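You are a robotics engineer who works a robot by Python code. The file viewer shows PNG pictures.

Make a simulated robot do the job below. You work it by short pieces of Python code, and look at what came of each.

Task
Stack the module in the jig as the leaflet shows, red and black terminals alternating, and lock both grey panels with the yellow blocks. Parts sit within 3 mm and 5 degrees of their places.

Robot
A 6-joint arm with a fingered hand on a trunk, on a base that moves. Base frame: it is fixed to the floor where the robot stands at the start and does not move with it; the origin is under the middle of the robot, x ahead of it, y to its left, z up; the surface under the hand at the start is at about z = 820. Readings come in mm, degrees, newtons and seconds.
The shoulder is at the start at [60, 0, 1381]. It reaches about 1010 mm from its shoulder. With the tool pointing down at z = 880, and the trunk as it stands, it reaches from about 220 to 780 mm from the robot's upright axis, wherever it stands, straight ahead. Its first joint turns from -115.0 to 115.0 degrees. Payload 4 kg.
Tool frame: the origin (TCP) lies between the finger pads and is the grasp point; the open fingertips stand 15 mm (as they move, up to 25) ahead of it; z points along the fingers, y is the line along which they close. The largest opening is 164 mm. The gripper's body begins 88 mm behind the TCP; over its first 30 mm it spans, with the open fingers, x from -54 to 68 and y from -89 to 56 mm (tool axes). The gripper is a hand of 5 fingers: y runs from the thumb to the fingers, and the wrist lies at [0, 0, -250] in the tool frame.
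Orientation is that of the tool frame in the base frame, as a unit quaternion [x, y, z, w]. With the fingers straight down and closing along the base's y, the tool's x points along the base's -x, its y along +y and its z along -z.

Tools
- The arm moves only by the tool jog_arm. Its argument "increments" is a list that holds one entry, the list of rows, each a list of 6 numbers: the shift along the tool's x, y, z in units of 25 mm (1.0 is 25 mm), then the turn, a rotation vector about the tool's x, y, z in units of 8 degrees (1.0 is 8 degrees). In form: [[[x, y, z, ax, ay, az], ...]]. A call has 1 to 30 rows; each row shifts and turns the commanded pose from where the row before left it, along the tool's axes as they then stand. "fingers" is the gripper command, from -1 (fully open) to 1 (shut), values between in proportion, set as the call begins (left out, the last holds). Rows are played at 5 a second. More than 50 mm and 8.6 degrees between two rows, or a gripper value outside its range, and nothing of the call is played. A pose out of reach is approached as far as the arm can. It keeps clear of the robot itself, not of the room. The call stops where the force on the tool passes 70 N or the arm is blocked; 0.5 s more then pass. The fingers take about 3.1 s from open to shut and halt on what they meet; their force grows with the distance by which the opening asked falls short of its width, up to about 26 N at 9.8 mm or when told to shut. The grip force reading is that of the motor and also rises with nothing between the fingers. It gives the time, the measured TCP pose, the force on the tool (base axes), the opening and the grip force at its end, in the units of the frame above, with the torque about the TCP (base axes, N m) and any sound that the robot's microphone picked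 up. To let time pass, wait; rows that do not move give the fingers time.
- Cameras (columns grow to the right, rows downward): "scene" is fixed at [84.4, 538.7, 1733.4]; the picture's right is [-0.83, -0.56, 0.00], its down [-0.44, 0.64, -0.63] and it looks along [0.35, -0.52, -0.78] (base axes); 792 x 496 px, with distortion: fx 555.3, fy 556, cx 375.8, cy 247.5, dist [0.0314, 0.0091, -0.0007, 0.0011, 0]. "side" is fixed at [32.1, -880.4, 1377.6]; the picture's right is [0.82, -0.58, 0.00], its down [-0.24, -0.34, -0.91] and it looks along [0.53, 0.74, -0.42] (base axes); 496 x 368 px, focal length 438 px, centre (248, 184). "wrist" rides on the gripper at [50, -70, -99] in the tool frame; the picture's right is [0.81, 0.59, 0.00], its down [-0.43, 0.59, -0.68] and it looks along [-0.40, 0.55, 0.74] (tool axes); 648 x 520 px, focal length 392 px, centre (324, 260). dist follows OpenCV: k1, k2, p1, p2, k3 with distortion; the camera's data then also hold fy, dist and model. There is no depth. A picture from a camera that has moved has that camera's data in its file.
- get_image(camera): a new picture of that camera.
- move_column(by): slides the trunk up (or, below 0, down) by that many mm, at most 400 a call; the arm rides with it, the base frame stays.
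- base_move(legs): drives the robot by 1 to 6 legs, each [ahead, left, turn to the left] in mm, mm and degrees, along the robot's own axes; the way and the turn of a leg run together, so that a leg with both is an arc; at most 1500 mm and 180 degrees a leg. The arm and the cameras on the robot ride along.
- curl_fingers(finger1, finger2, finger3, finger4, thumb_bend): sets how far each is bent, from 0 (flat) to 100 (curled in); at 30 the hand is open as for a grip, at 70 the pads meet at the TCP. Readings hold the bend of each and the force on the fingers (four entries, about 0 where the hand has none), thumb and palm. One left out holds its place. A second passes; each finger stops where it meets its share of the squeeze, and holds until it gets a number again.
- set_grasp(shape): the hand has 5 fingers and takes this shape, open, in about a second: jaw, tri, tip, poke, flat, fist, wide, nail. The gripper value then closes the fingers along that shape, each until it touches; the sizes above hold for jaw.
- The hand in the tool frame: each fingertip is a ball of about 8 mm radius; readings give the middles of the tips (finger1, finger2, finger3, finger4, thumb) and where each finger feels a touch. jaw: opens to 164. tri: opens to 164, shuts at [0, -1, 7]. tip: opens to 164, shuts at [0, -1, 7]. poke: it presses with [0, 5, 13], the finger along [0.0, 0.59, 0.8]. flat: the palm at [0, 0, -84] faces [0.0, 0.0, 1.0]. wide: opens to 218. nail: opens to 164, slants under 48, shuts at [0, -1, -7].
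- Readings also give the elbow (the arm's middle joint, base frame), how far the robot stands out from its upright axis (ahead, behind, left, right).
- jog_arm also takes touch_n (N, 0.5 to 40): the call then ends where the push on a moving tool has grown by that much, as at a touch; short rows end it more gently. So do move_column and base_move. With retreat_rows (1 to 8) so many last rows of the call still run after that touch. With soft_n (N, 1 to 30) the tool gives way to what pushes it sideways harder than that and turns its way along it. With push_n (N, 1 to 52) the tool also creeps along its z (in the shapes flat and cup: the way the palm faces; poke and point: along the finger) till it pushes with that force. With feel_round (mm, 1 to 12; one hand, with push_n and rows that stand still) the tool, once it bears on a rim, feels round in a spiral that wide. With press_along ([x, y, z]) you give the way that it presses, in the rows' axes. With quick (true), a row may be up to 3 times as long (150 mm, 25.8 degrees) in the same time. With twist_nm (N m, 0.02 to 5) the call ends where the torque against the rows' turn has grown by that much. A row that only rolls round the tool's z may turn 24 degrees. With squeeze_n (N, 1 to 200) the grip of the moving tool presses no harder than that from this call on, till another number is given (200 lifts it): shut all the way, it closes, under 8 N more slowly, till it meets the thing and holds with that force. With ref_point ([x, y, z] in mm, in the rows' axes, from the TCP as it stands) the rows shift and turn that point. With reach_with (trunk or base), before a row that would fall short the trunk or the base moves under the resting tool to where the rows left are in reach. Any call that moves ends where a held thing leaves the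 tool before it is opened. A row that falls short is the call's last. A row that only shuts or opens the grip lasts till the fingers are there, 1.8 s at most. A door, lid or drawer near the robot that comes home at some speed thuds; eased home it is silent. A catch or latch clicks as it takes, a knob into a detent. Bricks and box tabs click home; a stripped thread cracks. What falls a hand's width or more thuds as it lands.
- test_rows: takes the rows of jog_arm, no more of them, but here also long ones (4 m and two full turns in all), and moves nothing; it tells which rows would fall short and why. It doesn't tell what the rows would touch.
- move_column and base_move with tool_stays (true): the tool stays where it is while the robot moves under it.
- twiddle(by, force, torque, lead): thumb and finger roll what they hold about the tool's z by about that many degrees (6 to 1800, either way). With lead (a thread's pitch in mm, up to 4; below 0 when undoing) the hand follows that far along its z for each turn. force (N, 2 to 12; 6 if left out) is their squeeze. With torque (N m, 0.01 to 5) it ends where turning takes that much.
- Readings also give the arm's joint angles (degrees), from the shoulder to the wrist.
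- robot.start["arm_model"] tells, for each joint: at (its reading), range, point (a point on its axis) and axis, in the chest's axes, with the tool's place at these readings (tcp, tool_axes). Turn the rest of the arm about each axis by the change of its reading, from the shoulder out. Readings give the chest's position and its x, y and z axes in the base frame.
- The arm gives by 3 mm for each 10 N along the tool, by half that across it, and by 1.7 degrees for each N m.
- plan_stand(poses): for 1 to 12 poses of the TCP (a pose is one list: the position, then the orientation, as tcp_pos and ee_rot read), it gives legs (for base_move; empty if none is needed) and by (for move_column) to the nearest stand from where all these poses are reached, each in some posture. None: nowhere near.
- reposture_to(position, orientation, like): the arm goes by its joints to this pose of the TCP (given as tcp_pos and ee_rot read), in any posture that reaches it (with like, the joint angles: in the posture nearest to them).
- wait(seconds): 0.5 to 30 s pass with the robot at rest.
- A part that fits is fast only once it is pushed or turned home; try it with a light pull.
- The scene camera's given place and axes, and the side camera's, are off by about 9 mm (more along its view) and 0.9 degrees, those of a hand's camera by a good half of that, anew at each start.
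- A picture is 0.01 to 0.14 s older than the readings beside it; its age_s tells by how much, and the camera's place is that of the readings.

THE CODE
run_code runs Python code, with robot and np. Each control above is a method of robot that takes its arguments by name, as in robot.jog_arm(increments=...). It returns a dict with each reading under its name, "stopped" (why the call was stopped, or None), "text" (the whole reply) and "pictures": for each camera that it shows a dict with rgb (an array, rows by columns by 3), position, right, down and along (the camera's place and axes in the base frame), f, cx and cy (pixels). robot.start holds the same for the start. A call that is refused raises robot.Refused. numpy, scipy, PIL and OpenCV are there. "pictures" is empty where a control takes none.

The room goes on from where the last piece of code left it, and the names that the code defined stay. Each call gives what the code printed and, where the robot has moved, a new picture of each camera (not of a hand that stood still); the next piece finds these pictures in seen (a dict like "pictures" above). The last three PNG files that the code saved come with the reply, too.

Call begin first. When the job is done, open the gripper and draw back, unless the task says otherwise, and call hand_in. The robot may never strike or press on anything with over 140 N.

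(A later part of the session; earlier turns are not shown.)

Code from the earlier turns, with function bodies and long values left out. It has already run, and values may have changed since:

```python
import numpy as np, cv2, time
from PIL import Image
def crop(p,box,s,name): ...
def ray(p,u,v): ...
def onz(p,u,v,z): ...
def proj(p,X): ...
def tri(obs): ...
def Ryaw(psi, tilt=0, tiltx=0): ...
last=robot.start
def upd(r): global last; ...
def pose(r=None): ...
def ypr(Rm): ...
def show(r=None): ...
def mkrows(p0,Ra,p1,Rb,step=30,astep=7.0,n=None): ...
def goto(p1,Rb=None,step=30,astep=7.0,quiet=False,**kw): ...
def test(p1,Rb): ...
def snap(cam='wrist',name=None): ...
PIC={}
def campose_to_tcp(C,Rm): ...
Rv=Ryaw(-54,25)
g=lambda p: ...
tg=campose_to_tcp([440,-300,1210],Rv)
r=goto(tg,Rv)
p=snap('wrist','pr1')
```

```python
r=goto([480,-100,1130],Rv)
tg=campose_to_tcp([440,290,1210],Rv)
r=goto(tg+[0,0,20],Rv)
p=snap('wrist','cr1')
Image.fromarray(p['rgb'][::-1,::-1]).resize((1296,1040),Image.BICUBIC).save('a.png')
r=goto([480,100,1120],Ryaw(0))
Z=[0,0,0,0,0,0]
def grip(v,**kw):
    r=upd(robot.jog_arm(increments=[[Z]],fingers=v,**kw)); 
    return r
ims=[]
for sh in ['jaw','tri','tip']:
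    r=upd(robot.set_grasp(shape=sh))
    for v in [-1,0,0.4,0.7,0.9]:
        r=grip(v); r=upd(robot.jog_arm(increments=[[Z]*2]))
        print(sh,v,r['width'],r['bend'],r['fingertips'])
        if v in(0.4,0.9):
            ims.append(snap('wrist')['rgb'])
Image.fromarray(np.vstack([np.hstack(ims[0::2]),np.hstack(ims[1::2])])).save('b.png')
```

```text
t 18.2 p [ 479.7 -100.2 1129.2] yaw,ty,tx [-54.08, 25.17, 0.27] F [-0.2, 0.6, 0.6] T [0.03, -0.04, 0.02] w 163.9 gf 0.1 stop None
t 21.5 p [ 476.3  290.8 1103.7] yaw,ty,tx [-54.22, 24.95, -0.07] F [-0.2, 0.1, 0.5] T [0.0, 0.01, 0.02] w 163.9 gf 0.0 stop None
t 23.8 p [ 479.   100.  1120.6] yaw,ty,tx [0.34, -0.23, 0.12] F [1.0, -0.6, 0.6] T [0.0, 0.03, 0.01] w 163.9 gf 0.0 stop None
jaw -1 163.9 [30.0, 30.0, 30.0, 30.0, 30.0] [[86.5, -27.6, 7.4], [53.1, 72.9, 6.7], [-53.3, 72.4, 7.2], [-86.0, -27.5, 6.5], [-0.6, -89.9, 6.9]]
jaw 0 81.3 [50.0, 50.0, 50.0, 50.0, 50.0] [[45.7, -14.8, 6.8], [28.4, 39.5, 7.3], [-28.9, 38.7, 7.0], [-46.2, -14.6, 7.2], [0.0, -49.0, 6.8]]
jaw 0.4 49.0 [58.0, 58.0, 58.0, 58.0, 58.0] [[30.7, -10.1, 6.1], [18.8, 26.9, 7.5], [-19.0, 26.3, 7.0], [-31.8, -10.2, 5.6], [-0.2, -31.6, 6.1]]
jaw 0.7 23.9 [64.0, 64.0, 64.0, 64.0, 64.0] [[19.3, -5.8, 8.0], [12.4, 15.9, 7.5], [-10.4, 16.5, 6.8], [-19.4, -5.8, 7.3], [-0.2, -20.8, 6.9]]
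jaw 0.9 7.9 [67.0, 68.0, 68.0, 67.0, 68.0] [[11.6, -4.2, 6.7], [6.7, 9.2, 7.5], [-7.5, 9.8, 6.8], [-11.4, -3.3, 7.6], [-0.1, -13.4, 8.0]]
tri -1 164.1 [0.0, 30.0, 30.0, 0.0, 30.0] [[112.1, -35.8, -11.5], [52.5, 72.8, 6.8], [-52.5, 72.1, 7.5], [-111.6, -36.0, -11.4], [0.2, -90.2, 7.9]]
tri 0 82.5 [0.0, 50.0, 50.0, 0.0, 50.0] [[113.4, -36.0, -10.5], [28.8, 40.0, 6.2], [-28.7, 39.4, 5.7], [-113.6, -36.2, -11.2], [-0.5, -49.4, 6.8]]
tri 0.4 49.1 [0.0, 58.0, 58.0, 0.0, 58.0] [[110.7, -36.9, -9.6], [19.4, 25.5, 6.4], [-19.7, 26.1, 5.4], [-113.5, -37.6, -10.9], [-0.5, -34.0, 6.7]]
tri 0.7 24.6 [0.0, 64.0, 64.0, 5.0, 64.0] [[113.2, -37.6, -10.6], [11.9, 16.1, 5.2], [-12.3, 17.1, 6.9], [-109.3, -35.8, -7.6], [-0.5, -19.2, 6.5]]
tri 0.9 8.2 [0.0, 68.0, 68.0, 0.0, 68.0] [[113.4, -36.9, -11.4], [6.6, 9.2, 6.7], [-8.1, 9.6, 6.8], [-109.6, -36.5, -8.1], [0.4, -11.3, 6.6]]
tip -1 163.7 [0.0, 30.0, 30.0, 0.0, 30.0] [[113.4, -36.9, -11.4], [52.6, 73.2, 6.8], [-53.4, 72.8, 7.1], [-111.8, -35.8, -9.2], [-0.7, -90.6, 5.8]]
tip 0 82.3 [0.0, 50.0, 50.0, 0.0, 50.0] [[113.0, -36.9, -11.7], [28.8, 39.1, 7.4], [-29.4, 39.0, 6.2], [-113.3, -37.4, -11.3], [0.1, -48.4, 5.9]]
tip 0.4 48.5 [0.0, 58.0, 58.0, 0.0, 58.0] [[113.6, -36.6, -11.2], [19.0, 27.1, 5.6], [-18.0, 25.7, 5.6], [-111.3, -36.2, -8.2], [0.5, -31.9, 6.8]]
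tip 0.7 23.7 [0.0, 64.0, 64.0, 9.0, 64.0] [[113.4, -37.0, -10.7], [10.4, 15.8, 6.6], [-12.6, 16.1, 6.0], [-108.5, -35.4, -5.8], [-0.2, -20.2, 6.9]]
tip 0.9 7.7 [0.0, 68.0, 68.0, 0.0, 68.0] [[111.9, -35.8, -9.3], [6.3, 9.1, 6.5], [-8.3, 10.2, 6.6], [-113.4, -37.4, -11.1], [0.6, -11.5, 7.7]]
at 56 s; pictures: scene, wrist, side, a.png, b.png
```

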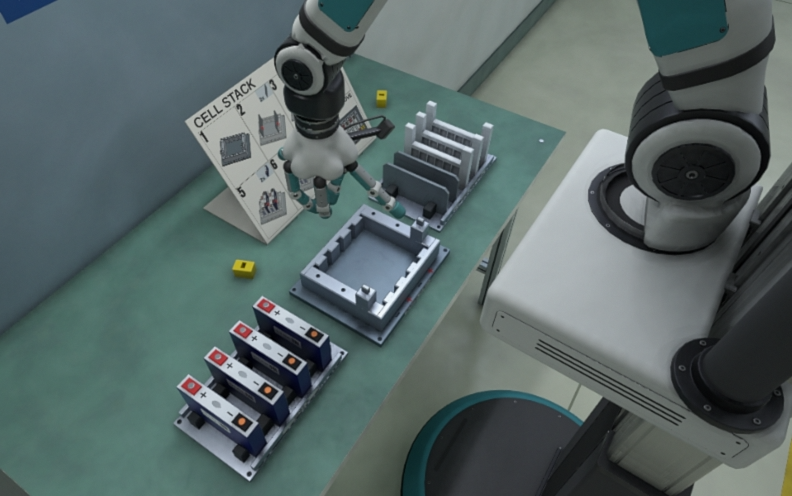

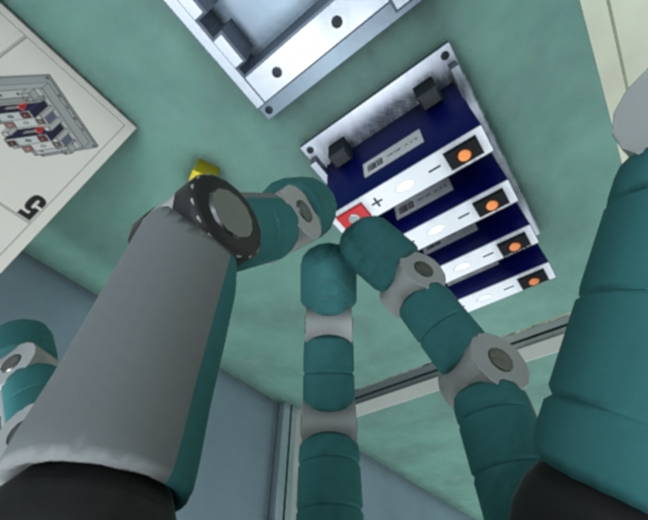

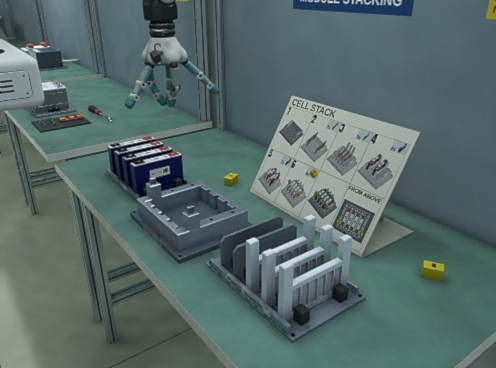

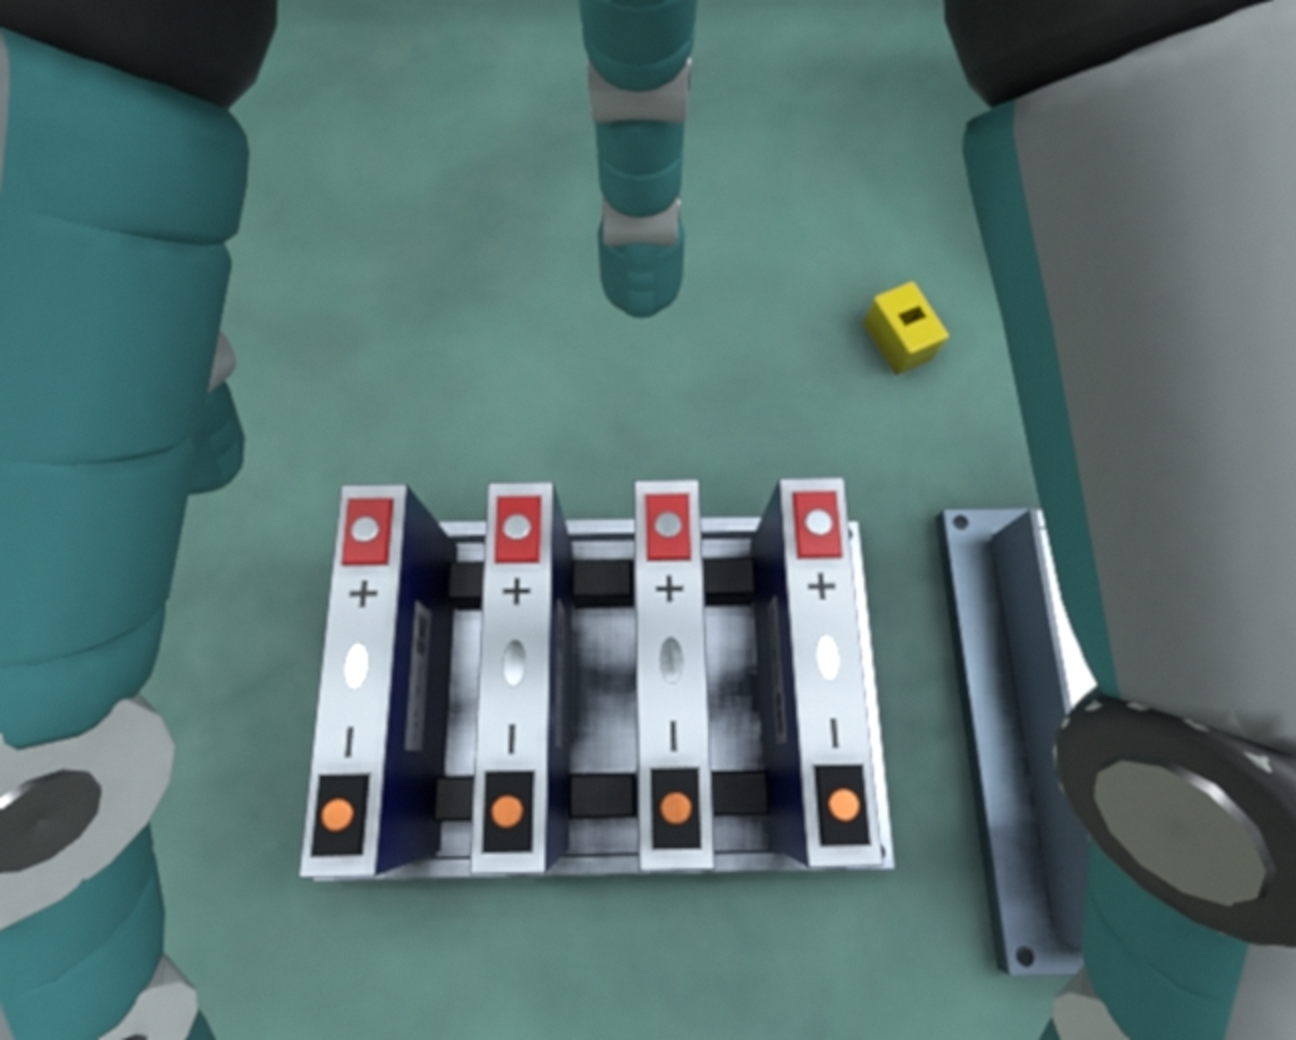

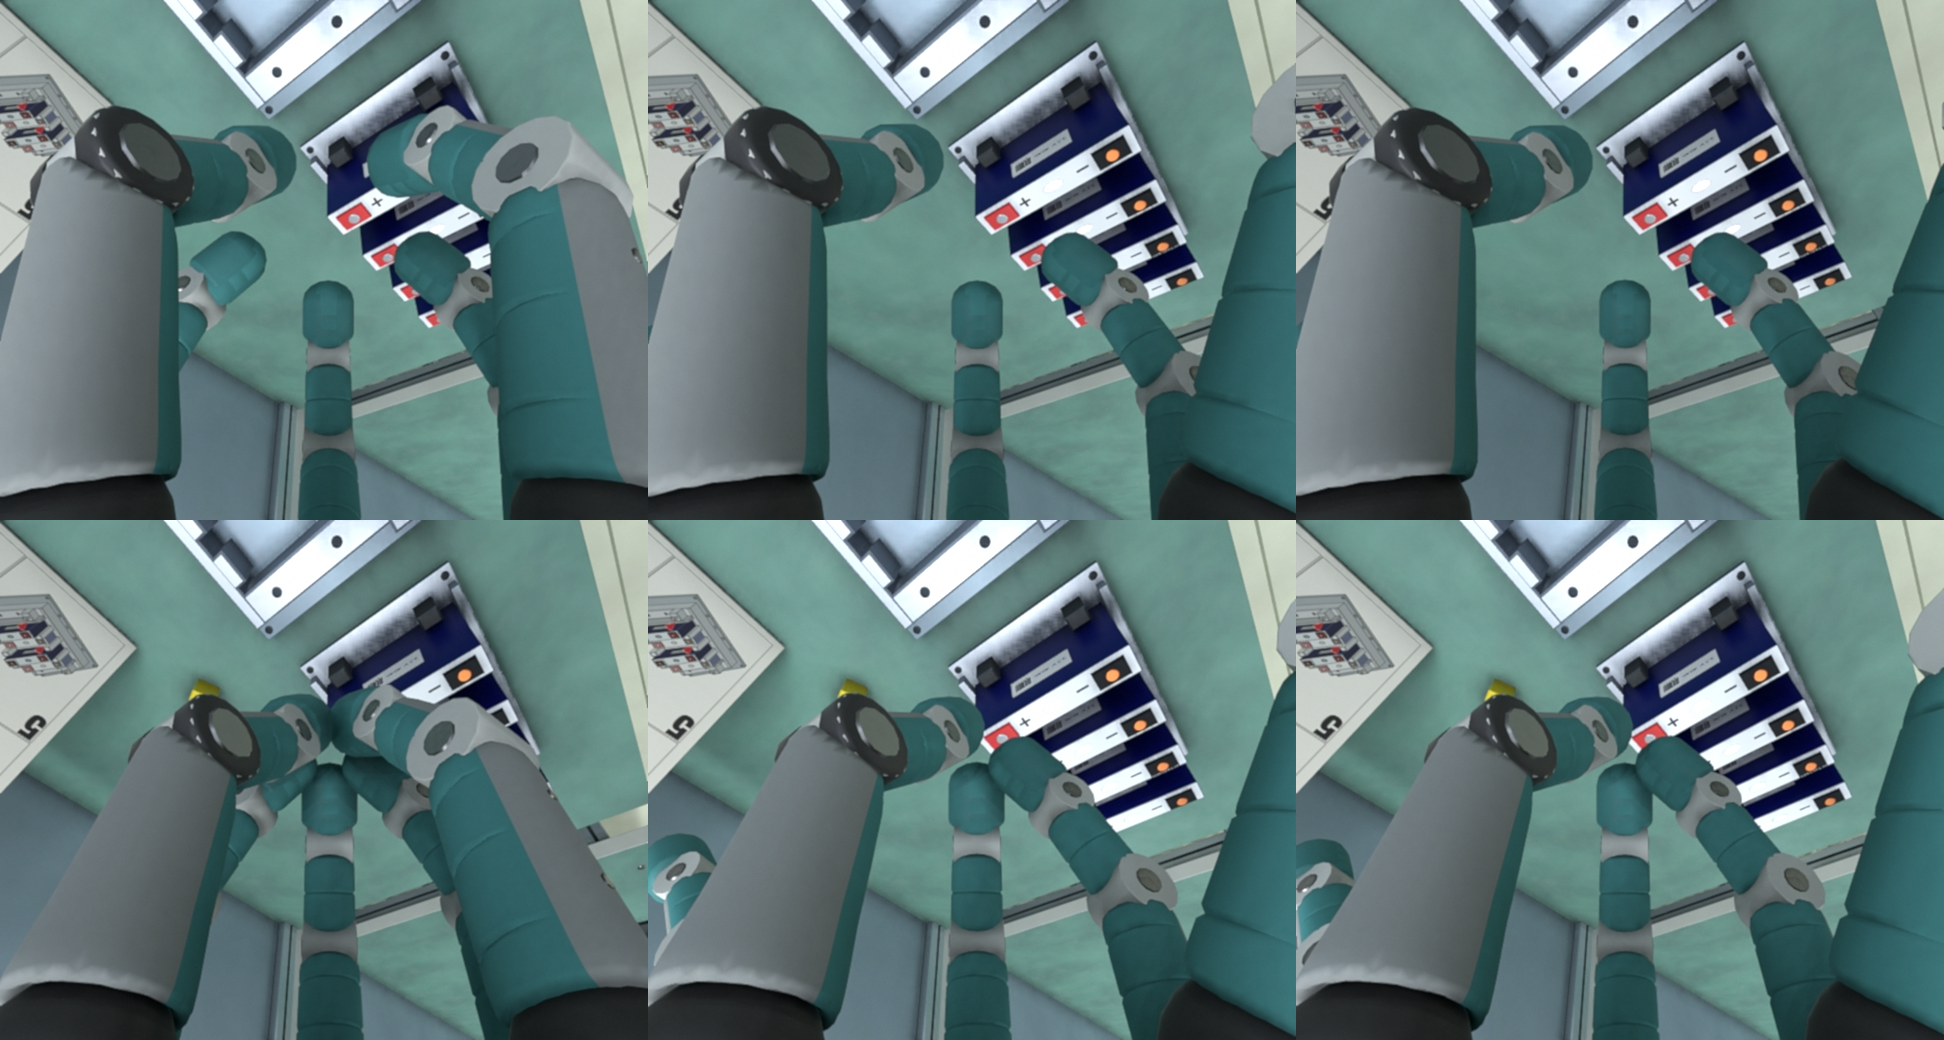

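```python
r=upd(robot.set_grasp(shape='wide'))
print(r['fingertips'],r['bend'])
CMD=list(pose())
def mv(p1=None,Rb=None,step=30,astep=7.0,quiet=False,pad=0,**kw):
    global CMD
    p0,Ra=CMD
    if Rb is None: Rb=Ra
    if p1 is None: p1=p0
    p1=np.array(p1,float)
    rows=mkrows(p0,Ra,p1,Rb,step,astep)+[[0.0]*6]*pad
    for i in range(0,len(rows),30):
        r=upd(robot.jog_arm(increments=[rows[i:i+30]],**kw))
        if r['stopped']: break
    if r['stopped']:
        CMD=list(pose(r))
    else: CMD=[p1,Rb]
    if not quiet: show(r)
    return r
def snap(cam='wrist',name=None):
    r=robot.get_image(camera=cam)
    p=dict(r['pictures'][cam])
    p['tcp']=np.array(last['tcp_pos'],float); p['q']=np.array(last['ee_rot'],float)
    p['cmd']=(CMD[0].copy(),CMD[1]); p['joints']=last['joint angles']
    if name: PIC[name]=p
    return p
def lookpose(target,dist,Rm):
    a=Rm.apply([-0.40,0.55,0.74]); a/=np.linalg.norm(a)
    up=Rm.apply([0.43,-0.59,0.68])
    d=a+0.2*up; d/=np.linalg.norm(d)
    return campose_to_tcp(np.array(target)-dist*d,Rm)
JC=np.array([470,-12,860.])
views=[(0,0,0,JC,380),(-30,10,0,JC,380),(-54,0,0,JC,400),(-54,25,0,JC,340),(-90,0,0,JC,380),(-135,0,0,JC,380),(-180,0,0,JC,380),(-220,-15,0,JC,380)]
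ims=[]
for i,(ps,ty,tx,T,d) in enumerate(views):
    Rm=Ryaw(ps,ty,tx); tg=lookpose(T,d,Rm); print(ps,tg)
```

```text
[[108.4, -34.7, -8.5], [67.8, 94.1, -8.9], [-67.2, 93.6, -9.6], [-112.2, -36.9, -11.5], [0.3, -106.6, -4.7]] [5.0, 8.0, 8.0, 0.0, 34.0]
0 [ 403.9 -101.8 1085.6]
-30 [ 408.6  -56.7 1100. ]
-54 [ 348.1  -11.3 1102.7]
-54 [ 468.7  -11.3 1071.9]
-90 [ 380.2   54.1 1085.6]
-135 [ 453.3   98.2 1085.6]
-180 [ 536.1   77.8 1085.6]
-220 [ 516.2   14.3 1106. ]
at 58 s; pictures: scene, wrist, side
```

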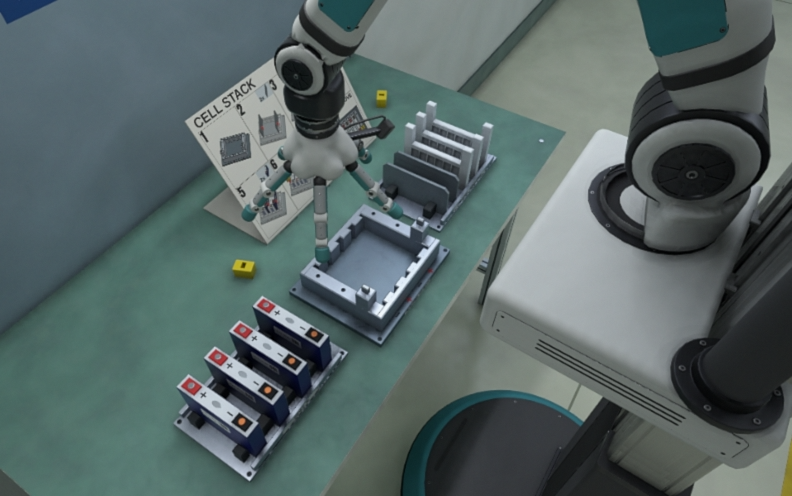

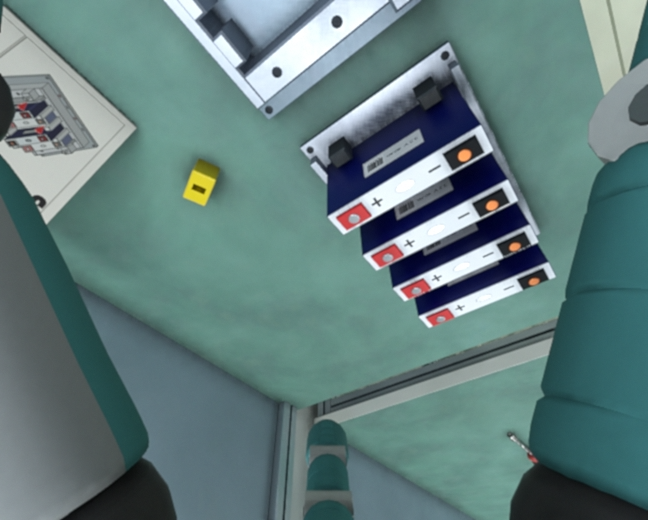

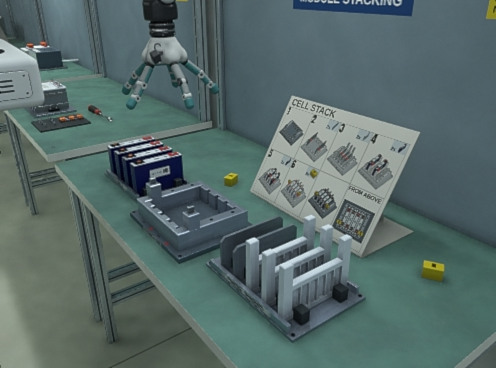

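```python
ims=[]
for i,(ps,ty,tx,T,d) in enumerate(views):
    Rm=Ryaw(ps,ty,tx); tg=lookpose(T,d,Rm)
    r=mv(tg,Rm,pad=1); print('   err',np.array(r['tcp_pos'])-tg, r['joint angles'])
    if r['stopped']: print(r['text']); break
    ims.append(snap('wrist','v%d'%i)['rgb'])
def sheet(ims,name,nc=3):
    ims=list(ims)
    while len(ims)%nc: ims.append(np.zeros_like(ims[0]))
    Image.fromarray(np.vstack([np.hstack(ims[i:i+nc]) for i in range(0,len(ims),nc)])).save(name)
sheet(ims,'a.png')
```

```text
t 59.8 p [ 403.6 -102.9 1084.3] yaw,ty,tx [-0.23, 0.23, 0.0] F [0.5, -0.9, 0.8] T [0.01, -0.03, 0.03] w 217.3 gf 0.0 stop None
   err [-0.3 -1.1 -1.3] [16.7, 22.0, 0.0, 135.4, 0.0, 22.7, -106.5]
t 61.4 p [ 407.4  -57.5 1098.8] yaw,ty,tx [-30.24, 10.13, -0.11] F [0.4, 0.0, -0.5] T [0.0, 0.0, 0.01] w 217.3 gf 0.0 stop None
   err [-1.2 -0.8 -1.2] [8.4, 23.6, 0.0, 129.5, -2.5, 37.0, -66.2]
t 62.7 p [ 351.7  -14.1 1102.7] yaw,ty,tx [-52.82, 0.77, 0.25] F [-1.2, 0.2, -0.4] T [-0.02, 0.04, -0.02] w 217.3 gf 0.1 stop None
   err [ 3.6 -2.8 -0. ] [3.3, 12.6, 0.0, 146.7, 0.8, 21.3, -41.1]
t 64.6 p [ 472.6  -13.2 1069.2] yaw,ty,tx [-52.98, 25.8, -0.19] F [0.4, -0.1, 0.3] T [-0.03, 0.0, 0.02] w 217.3 gf 0.1 stop None
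   err [ 3.9 -1.9 -2.7] [1.3, 42.6, 0.0, 104.5, -0.9, 58.5, -37.6]
t 66.6 p [ 384.5   53.7 1085.3] yaw,ty,tx [-89.19, 0.73, 0.24] F [1.6, 0.9, -1.2] T [0.01, 0.01, 0.0] w 217.3 gf 0.0 stop None
   err [ 4.3 -0.4 -0.3] [-8.8, 19.1, 0.0, 140.6, 1.1, 20.8, 7.0]
t 68.7 p [ 453.6   96.7 1084.5] yaw,ty,tx [-133.84, 0.57, -0.12] F [-0.9, 0.6, -0.1] T [0.0, 0.01, -0.02] w 217.3 gf 0.0 stop None
   err [ 0.3 -1.5 -1.1] [-13.6, 26.6, 0.0, 126.9, 0.3, 27.1, 57.3]
t 70.7 p [ 537.7   79.  1082.2] yaw,ty,tx [-178.97, 0.8, -0.01] F [-0.9, -0.4, -0.7] T [0.01, 0.03, -0.01] w 217.3 gf 0.1 stop None
   err [ 1.6  1.2 -3.4] [-9.3, 34.4, 0.0, 112.2, 0.1, 34.1, 98.1]
t 72.8 p [ 519.1   14.2 1103.6] yaw,ty,tx [140.85, -14.43, 0.48] F [-0.6, -0.1, -0.5] T [0.03, -0.03, -0.01] w 217.3 gf 0.0 stop None
   err [ 2.9 -0.1 -2.4] [-1.6, 23.8, 0.0, 129.1, 0.6, 12.8, 130.2]
at 73 s; pictures: scene, wrist, side, a.png
```

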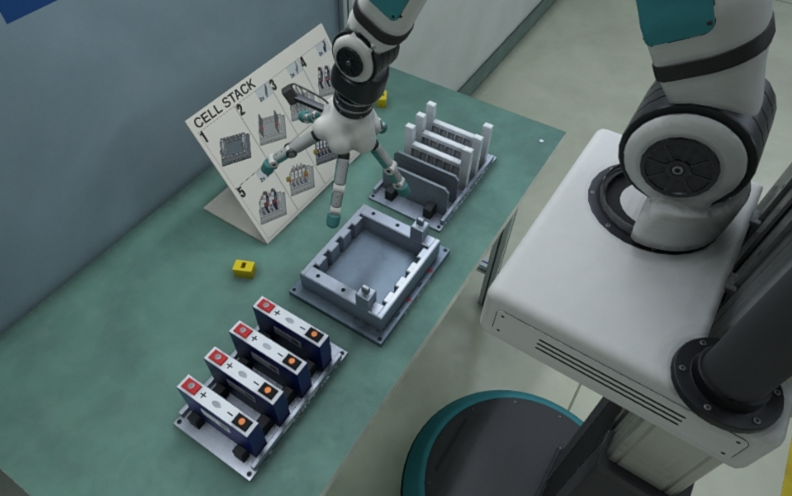

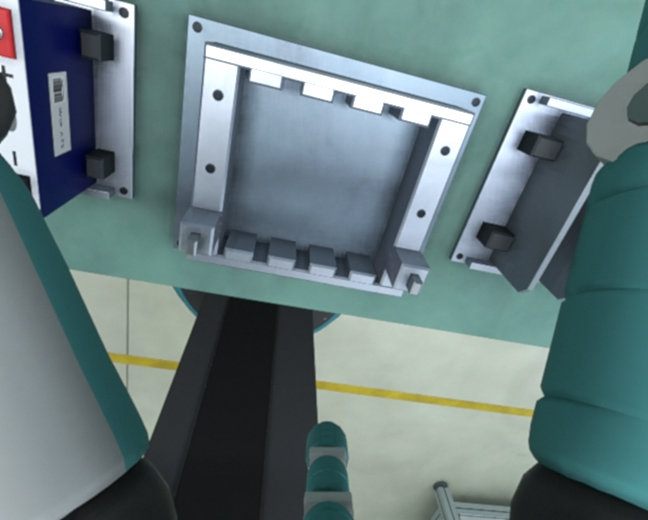

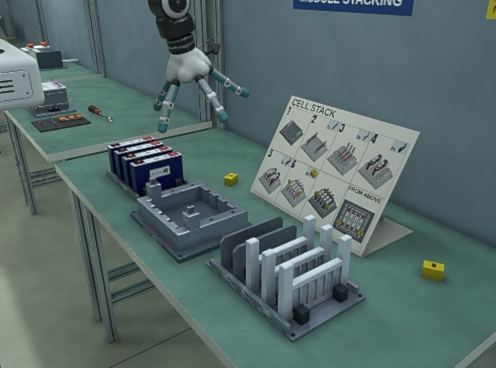

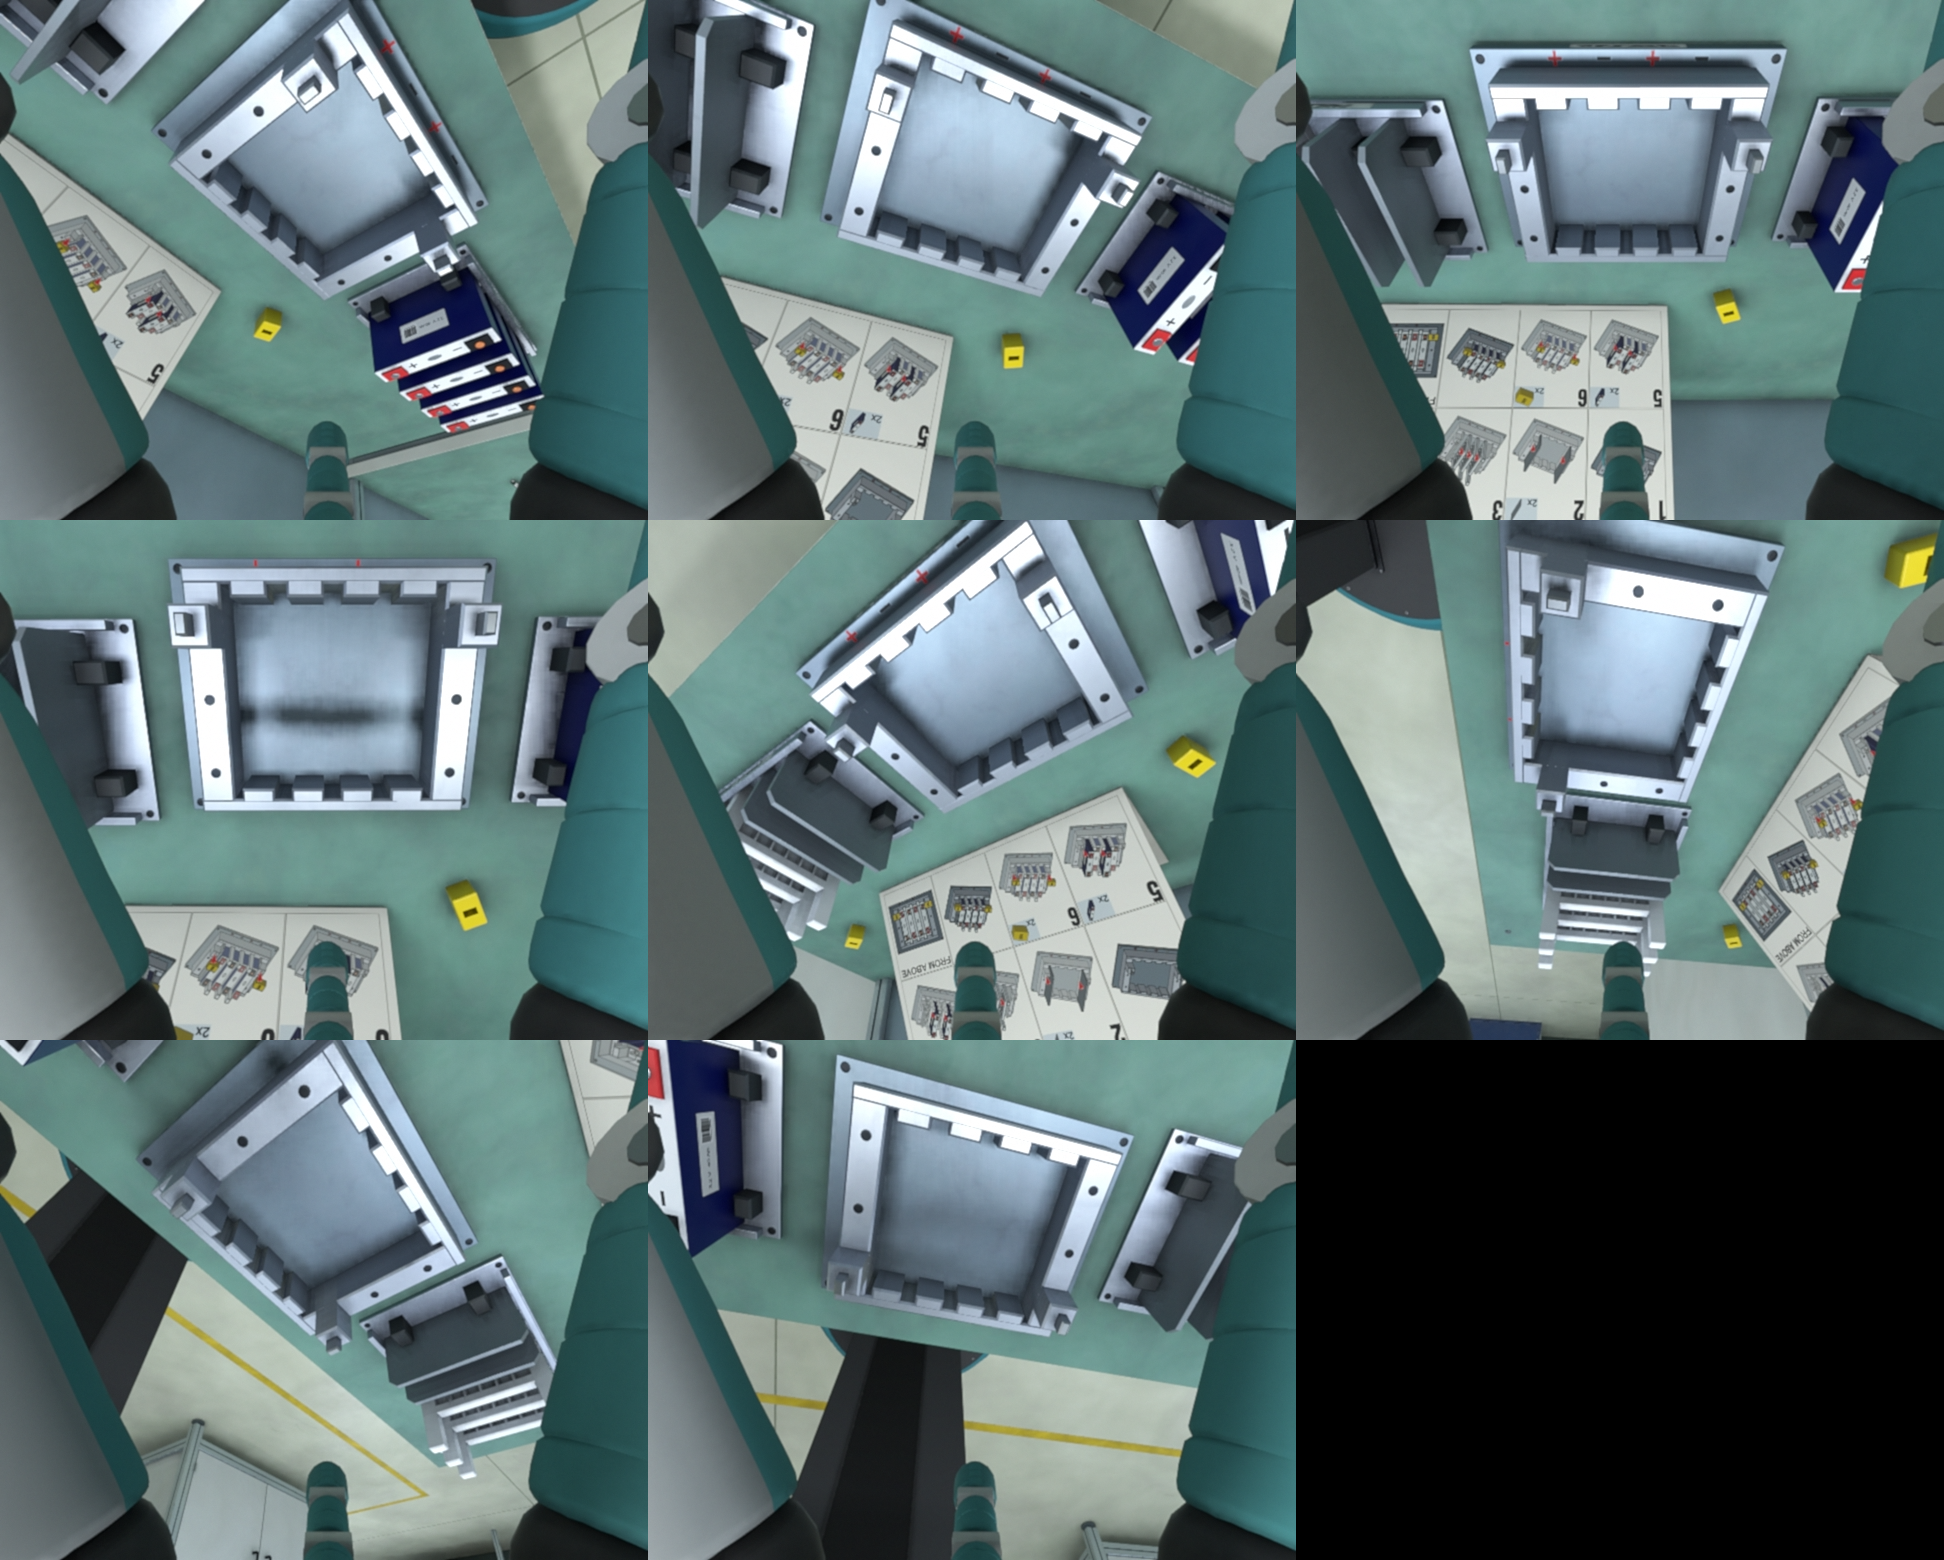

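```python
CMD=list(pose())
PC=np.array([505,-310,880.]);CC=np.array([485,290,880.])
views2=[(-180,0,0,CC,360),(-110,5,0,CC,350),(-54,20,0,CC,330),(0,0,0,CC,360),(0,0,0,PC,380),(-54,20,0,PC,340),(-54,10,0,np.array([700,-470,840.]),380),(-110,5,0,PC,370),(-180,0,0,PC,380)]
ims=[]
for i,(ps,ty,tx,T,d) in enumerate(views2):
    Rm=Ryaw(ps,ty,tx); tg=lookpose(T,d,Rm)
    t=test(tg,Rm).split('\n')[0]
    if not t.startswith('every'): print(i,tg,t); continue
    r=mv(tg,Rm,pad=1); print('   err',np.array(r['tcp_pos'])-tg, r['joint angles'])
    if r['stopped']: print(r['text']); break
    ims.append(snap('wrist','w%d'%i)['rgb'])
sheet(ims,'a.png')
```

```text
t 75.9 p [ 544.9  372.1 1088.6] yaw,ty,tx [180.0, 0.11, 0.11] F [0.0, -0.7, -0.1] T [0.0, 0.03, -0.01] w 217.3 gf 0.0 stop None
   err [-0.1  0.8  0. ] [-37.4, 47.8, 0.0, 85.5, 0.2, 46.7, 127.2]
t 78.8 p [ 449.4  370.6 1083.1] yaw,ty,tx [-109.62, 5.05, -0.2] F [-0.1, 0.8, 0.9] T [-0.01, -0.05, 0.0] w 217.3 gf 0.1 stop None
   err [-0.2  0.7 -0.8] [-42.0, 41.5, 0.0, 98.8, 4.8, 43.5, 58.0]
t 81.0 p [ 467.9  291.2 1082.3] yaw,ty,tx [-53.77, 20.25, 0.06] F [0.9, -0.2, 1.1] T [-0.02, 0.0, -0.03] w 217.3 gf 0.1 stop None
   err [0.7 0.5 1.2] [-30.4, 45.5, 0.0, 94.2, 11.9, 58.3, -13.8]
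t 83.6 p [ 425.9  209.  1088.1] yaw,ty,tx [0.46, 0.23, -0.0] F [-0.2, 0.2, -0.7] T [-0.02, 0.0, 0.01] w 217.3 gf 0.1 stop None
   err [ 0.9  0.3 -0.5] [-29.5, 27.0, 0.0, 124.9, 0.4, 28.2, -61.2]
t 89.0 p [ 443.3 -400.6 1106.3] yaw,ty,tx [0.46, 0.23, 0.11] F [0.1, 0.5, -0.4] T [-0.03, 0.01, -0.02] w 217.3 gf 0.0 stop None
   err [ 4.4 -0.8  0.7] [46.3, 39.1, 0.0, 98.7, -0.2, 42.4, -136.5]
t 91.3 p [ 488.4 -310.1 1091.2] yaw,ty,tx [-54.03, 20.4, 0.06] F [0.2, 0.5, 0.2] T [-0.04, 0.01, -0.04] w 217.3 gf 0.2 stop None
   err [ 3.1 -0.8  0.3] [31.0, 48.0, 0.0, 87.6, -11.7, 62.5, -59.9]
6 [ 629.4 -469.3 1081.6] would fall short: row 5 (row 5: joint 5 at its end (1 is at the shoulder); short by 23.0 mm and 1.0 degrees; no clear posture reaches the last pose from here; it does with the base 100.0 mm ahead and 0.0 to the left; it does with the tool turned by [-5.0, -30.0, 1.0] degrees about the base axes; with reach_with the robot looks for a place from which the rows are in reach)
t 93.6 p [ 468.2 -220.8 1102. ] yaw,ty,tx [-110.28, 5.24, -0.3] F [0.0, -0.2, 0.2] T [0.0, 0.01, -0.03] w 217.3 gf 0.0 stop None
   err [2.9 0.7 0.6] [27.2, 31.8, 0.0, 113.4, -4.1, 39.3, -3.7]
t 97.2 p [ 574.5 -220.5 1104.7] yaw,ty,tx [-179.77, 0.34, -0.23] F [-0.1, -0.2, 0.3] T [0.0, 0.0, -0.01] w 217.3 gf 0.0 stop None
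   err [ 3.4 -0.3 -0.9] [23.1, 39.8, 0.0, 97.6, -0.4, 42.8, 67.0]
at 97 s; pictures: scene, wrist, side, a.png
```

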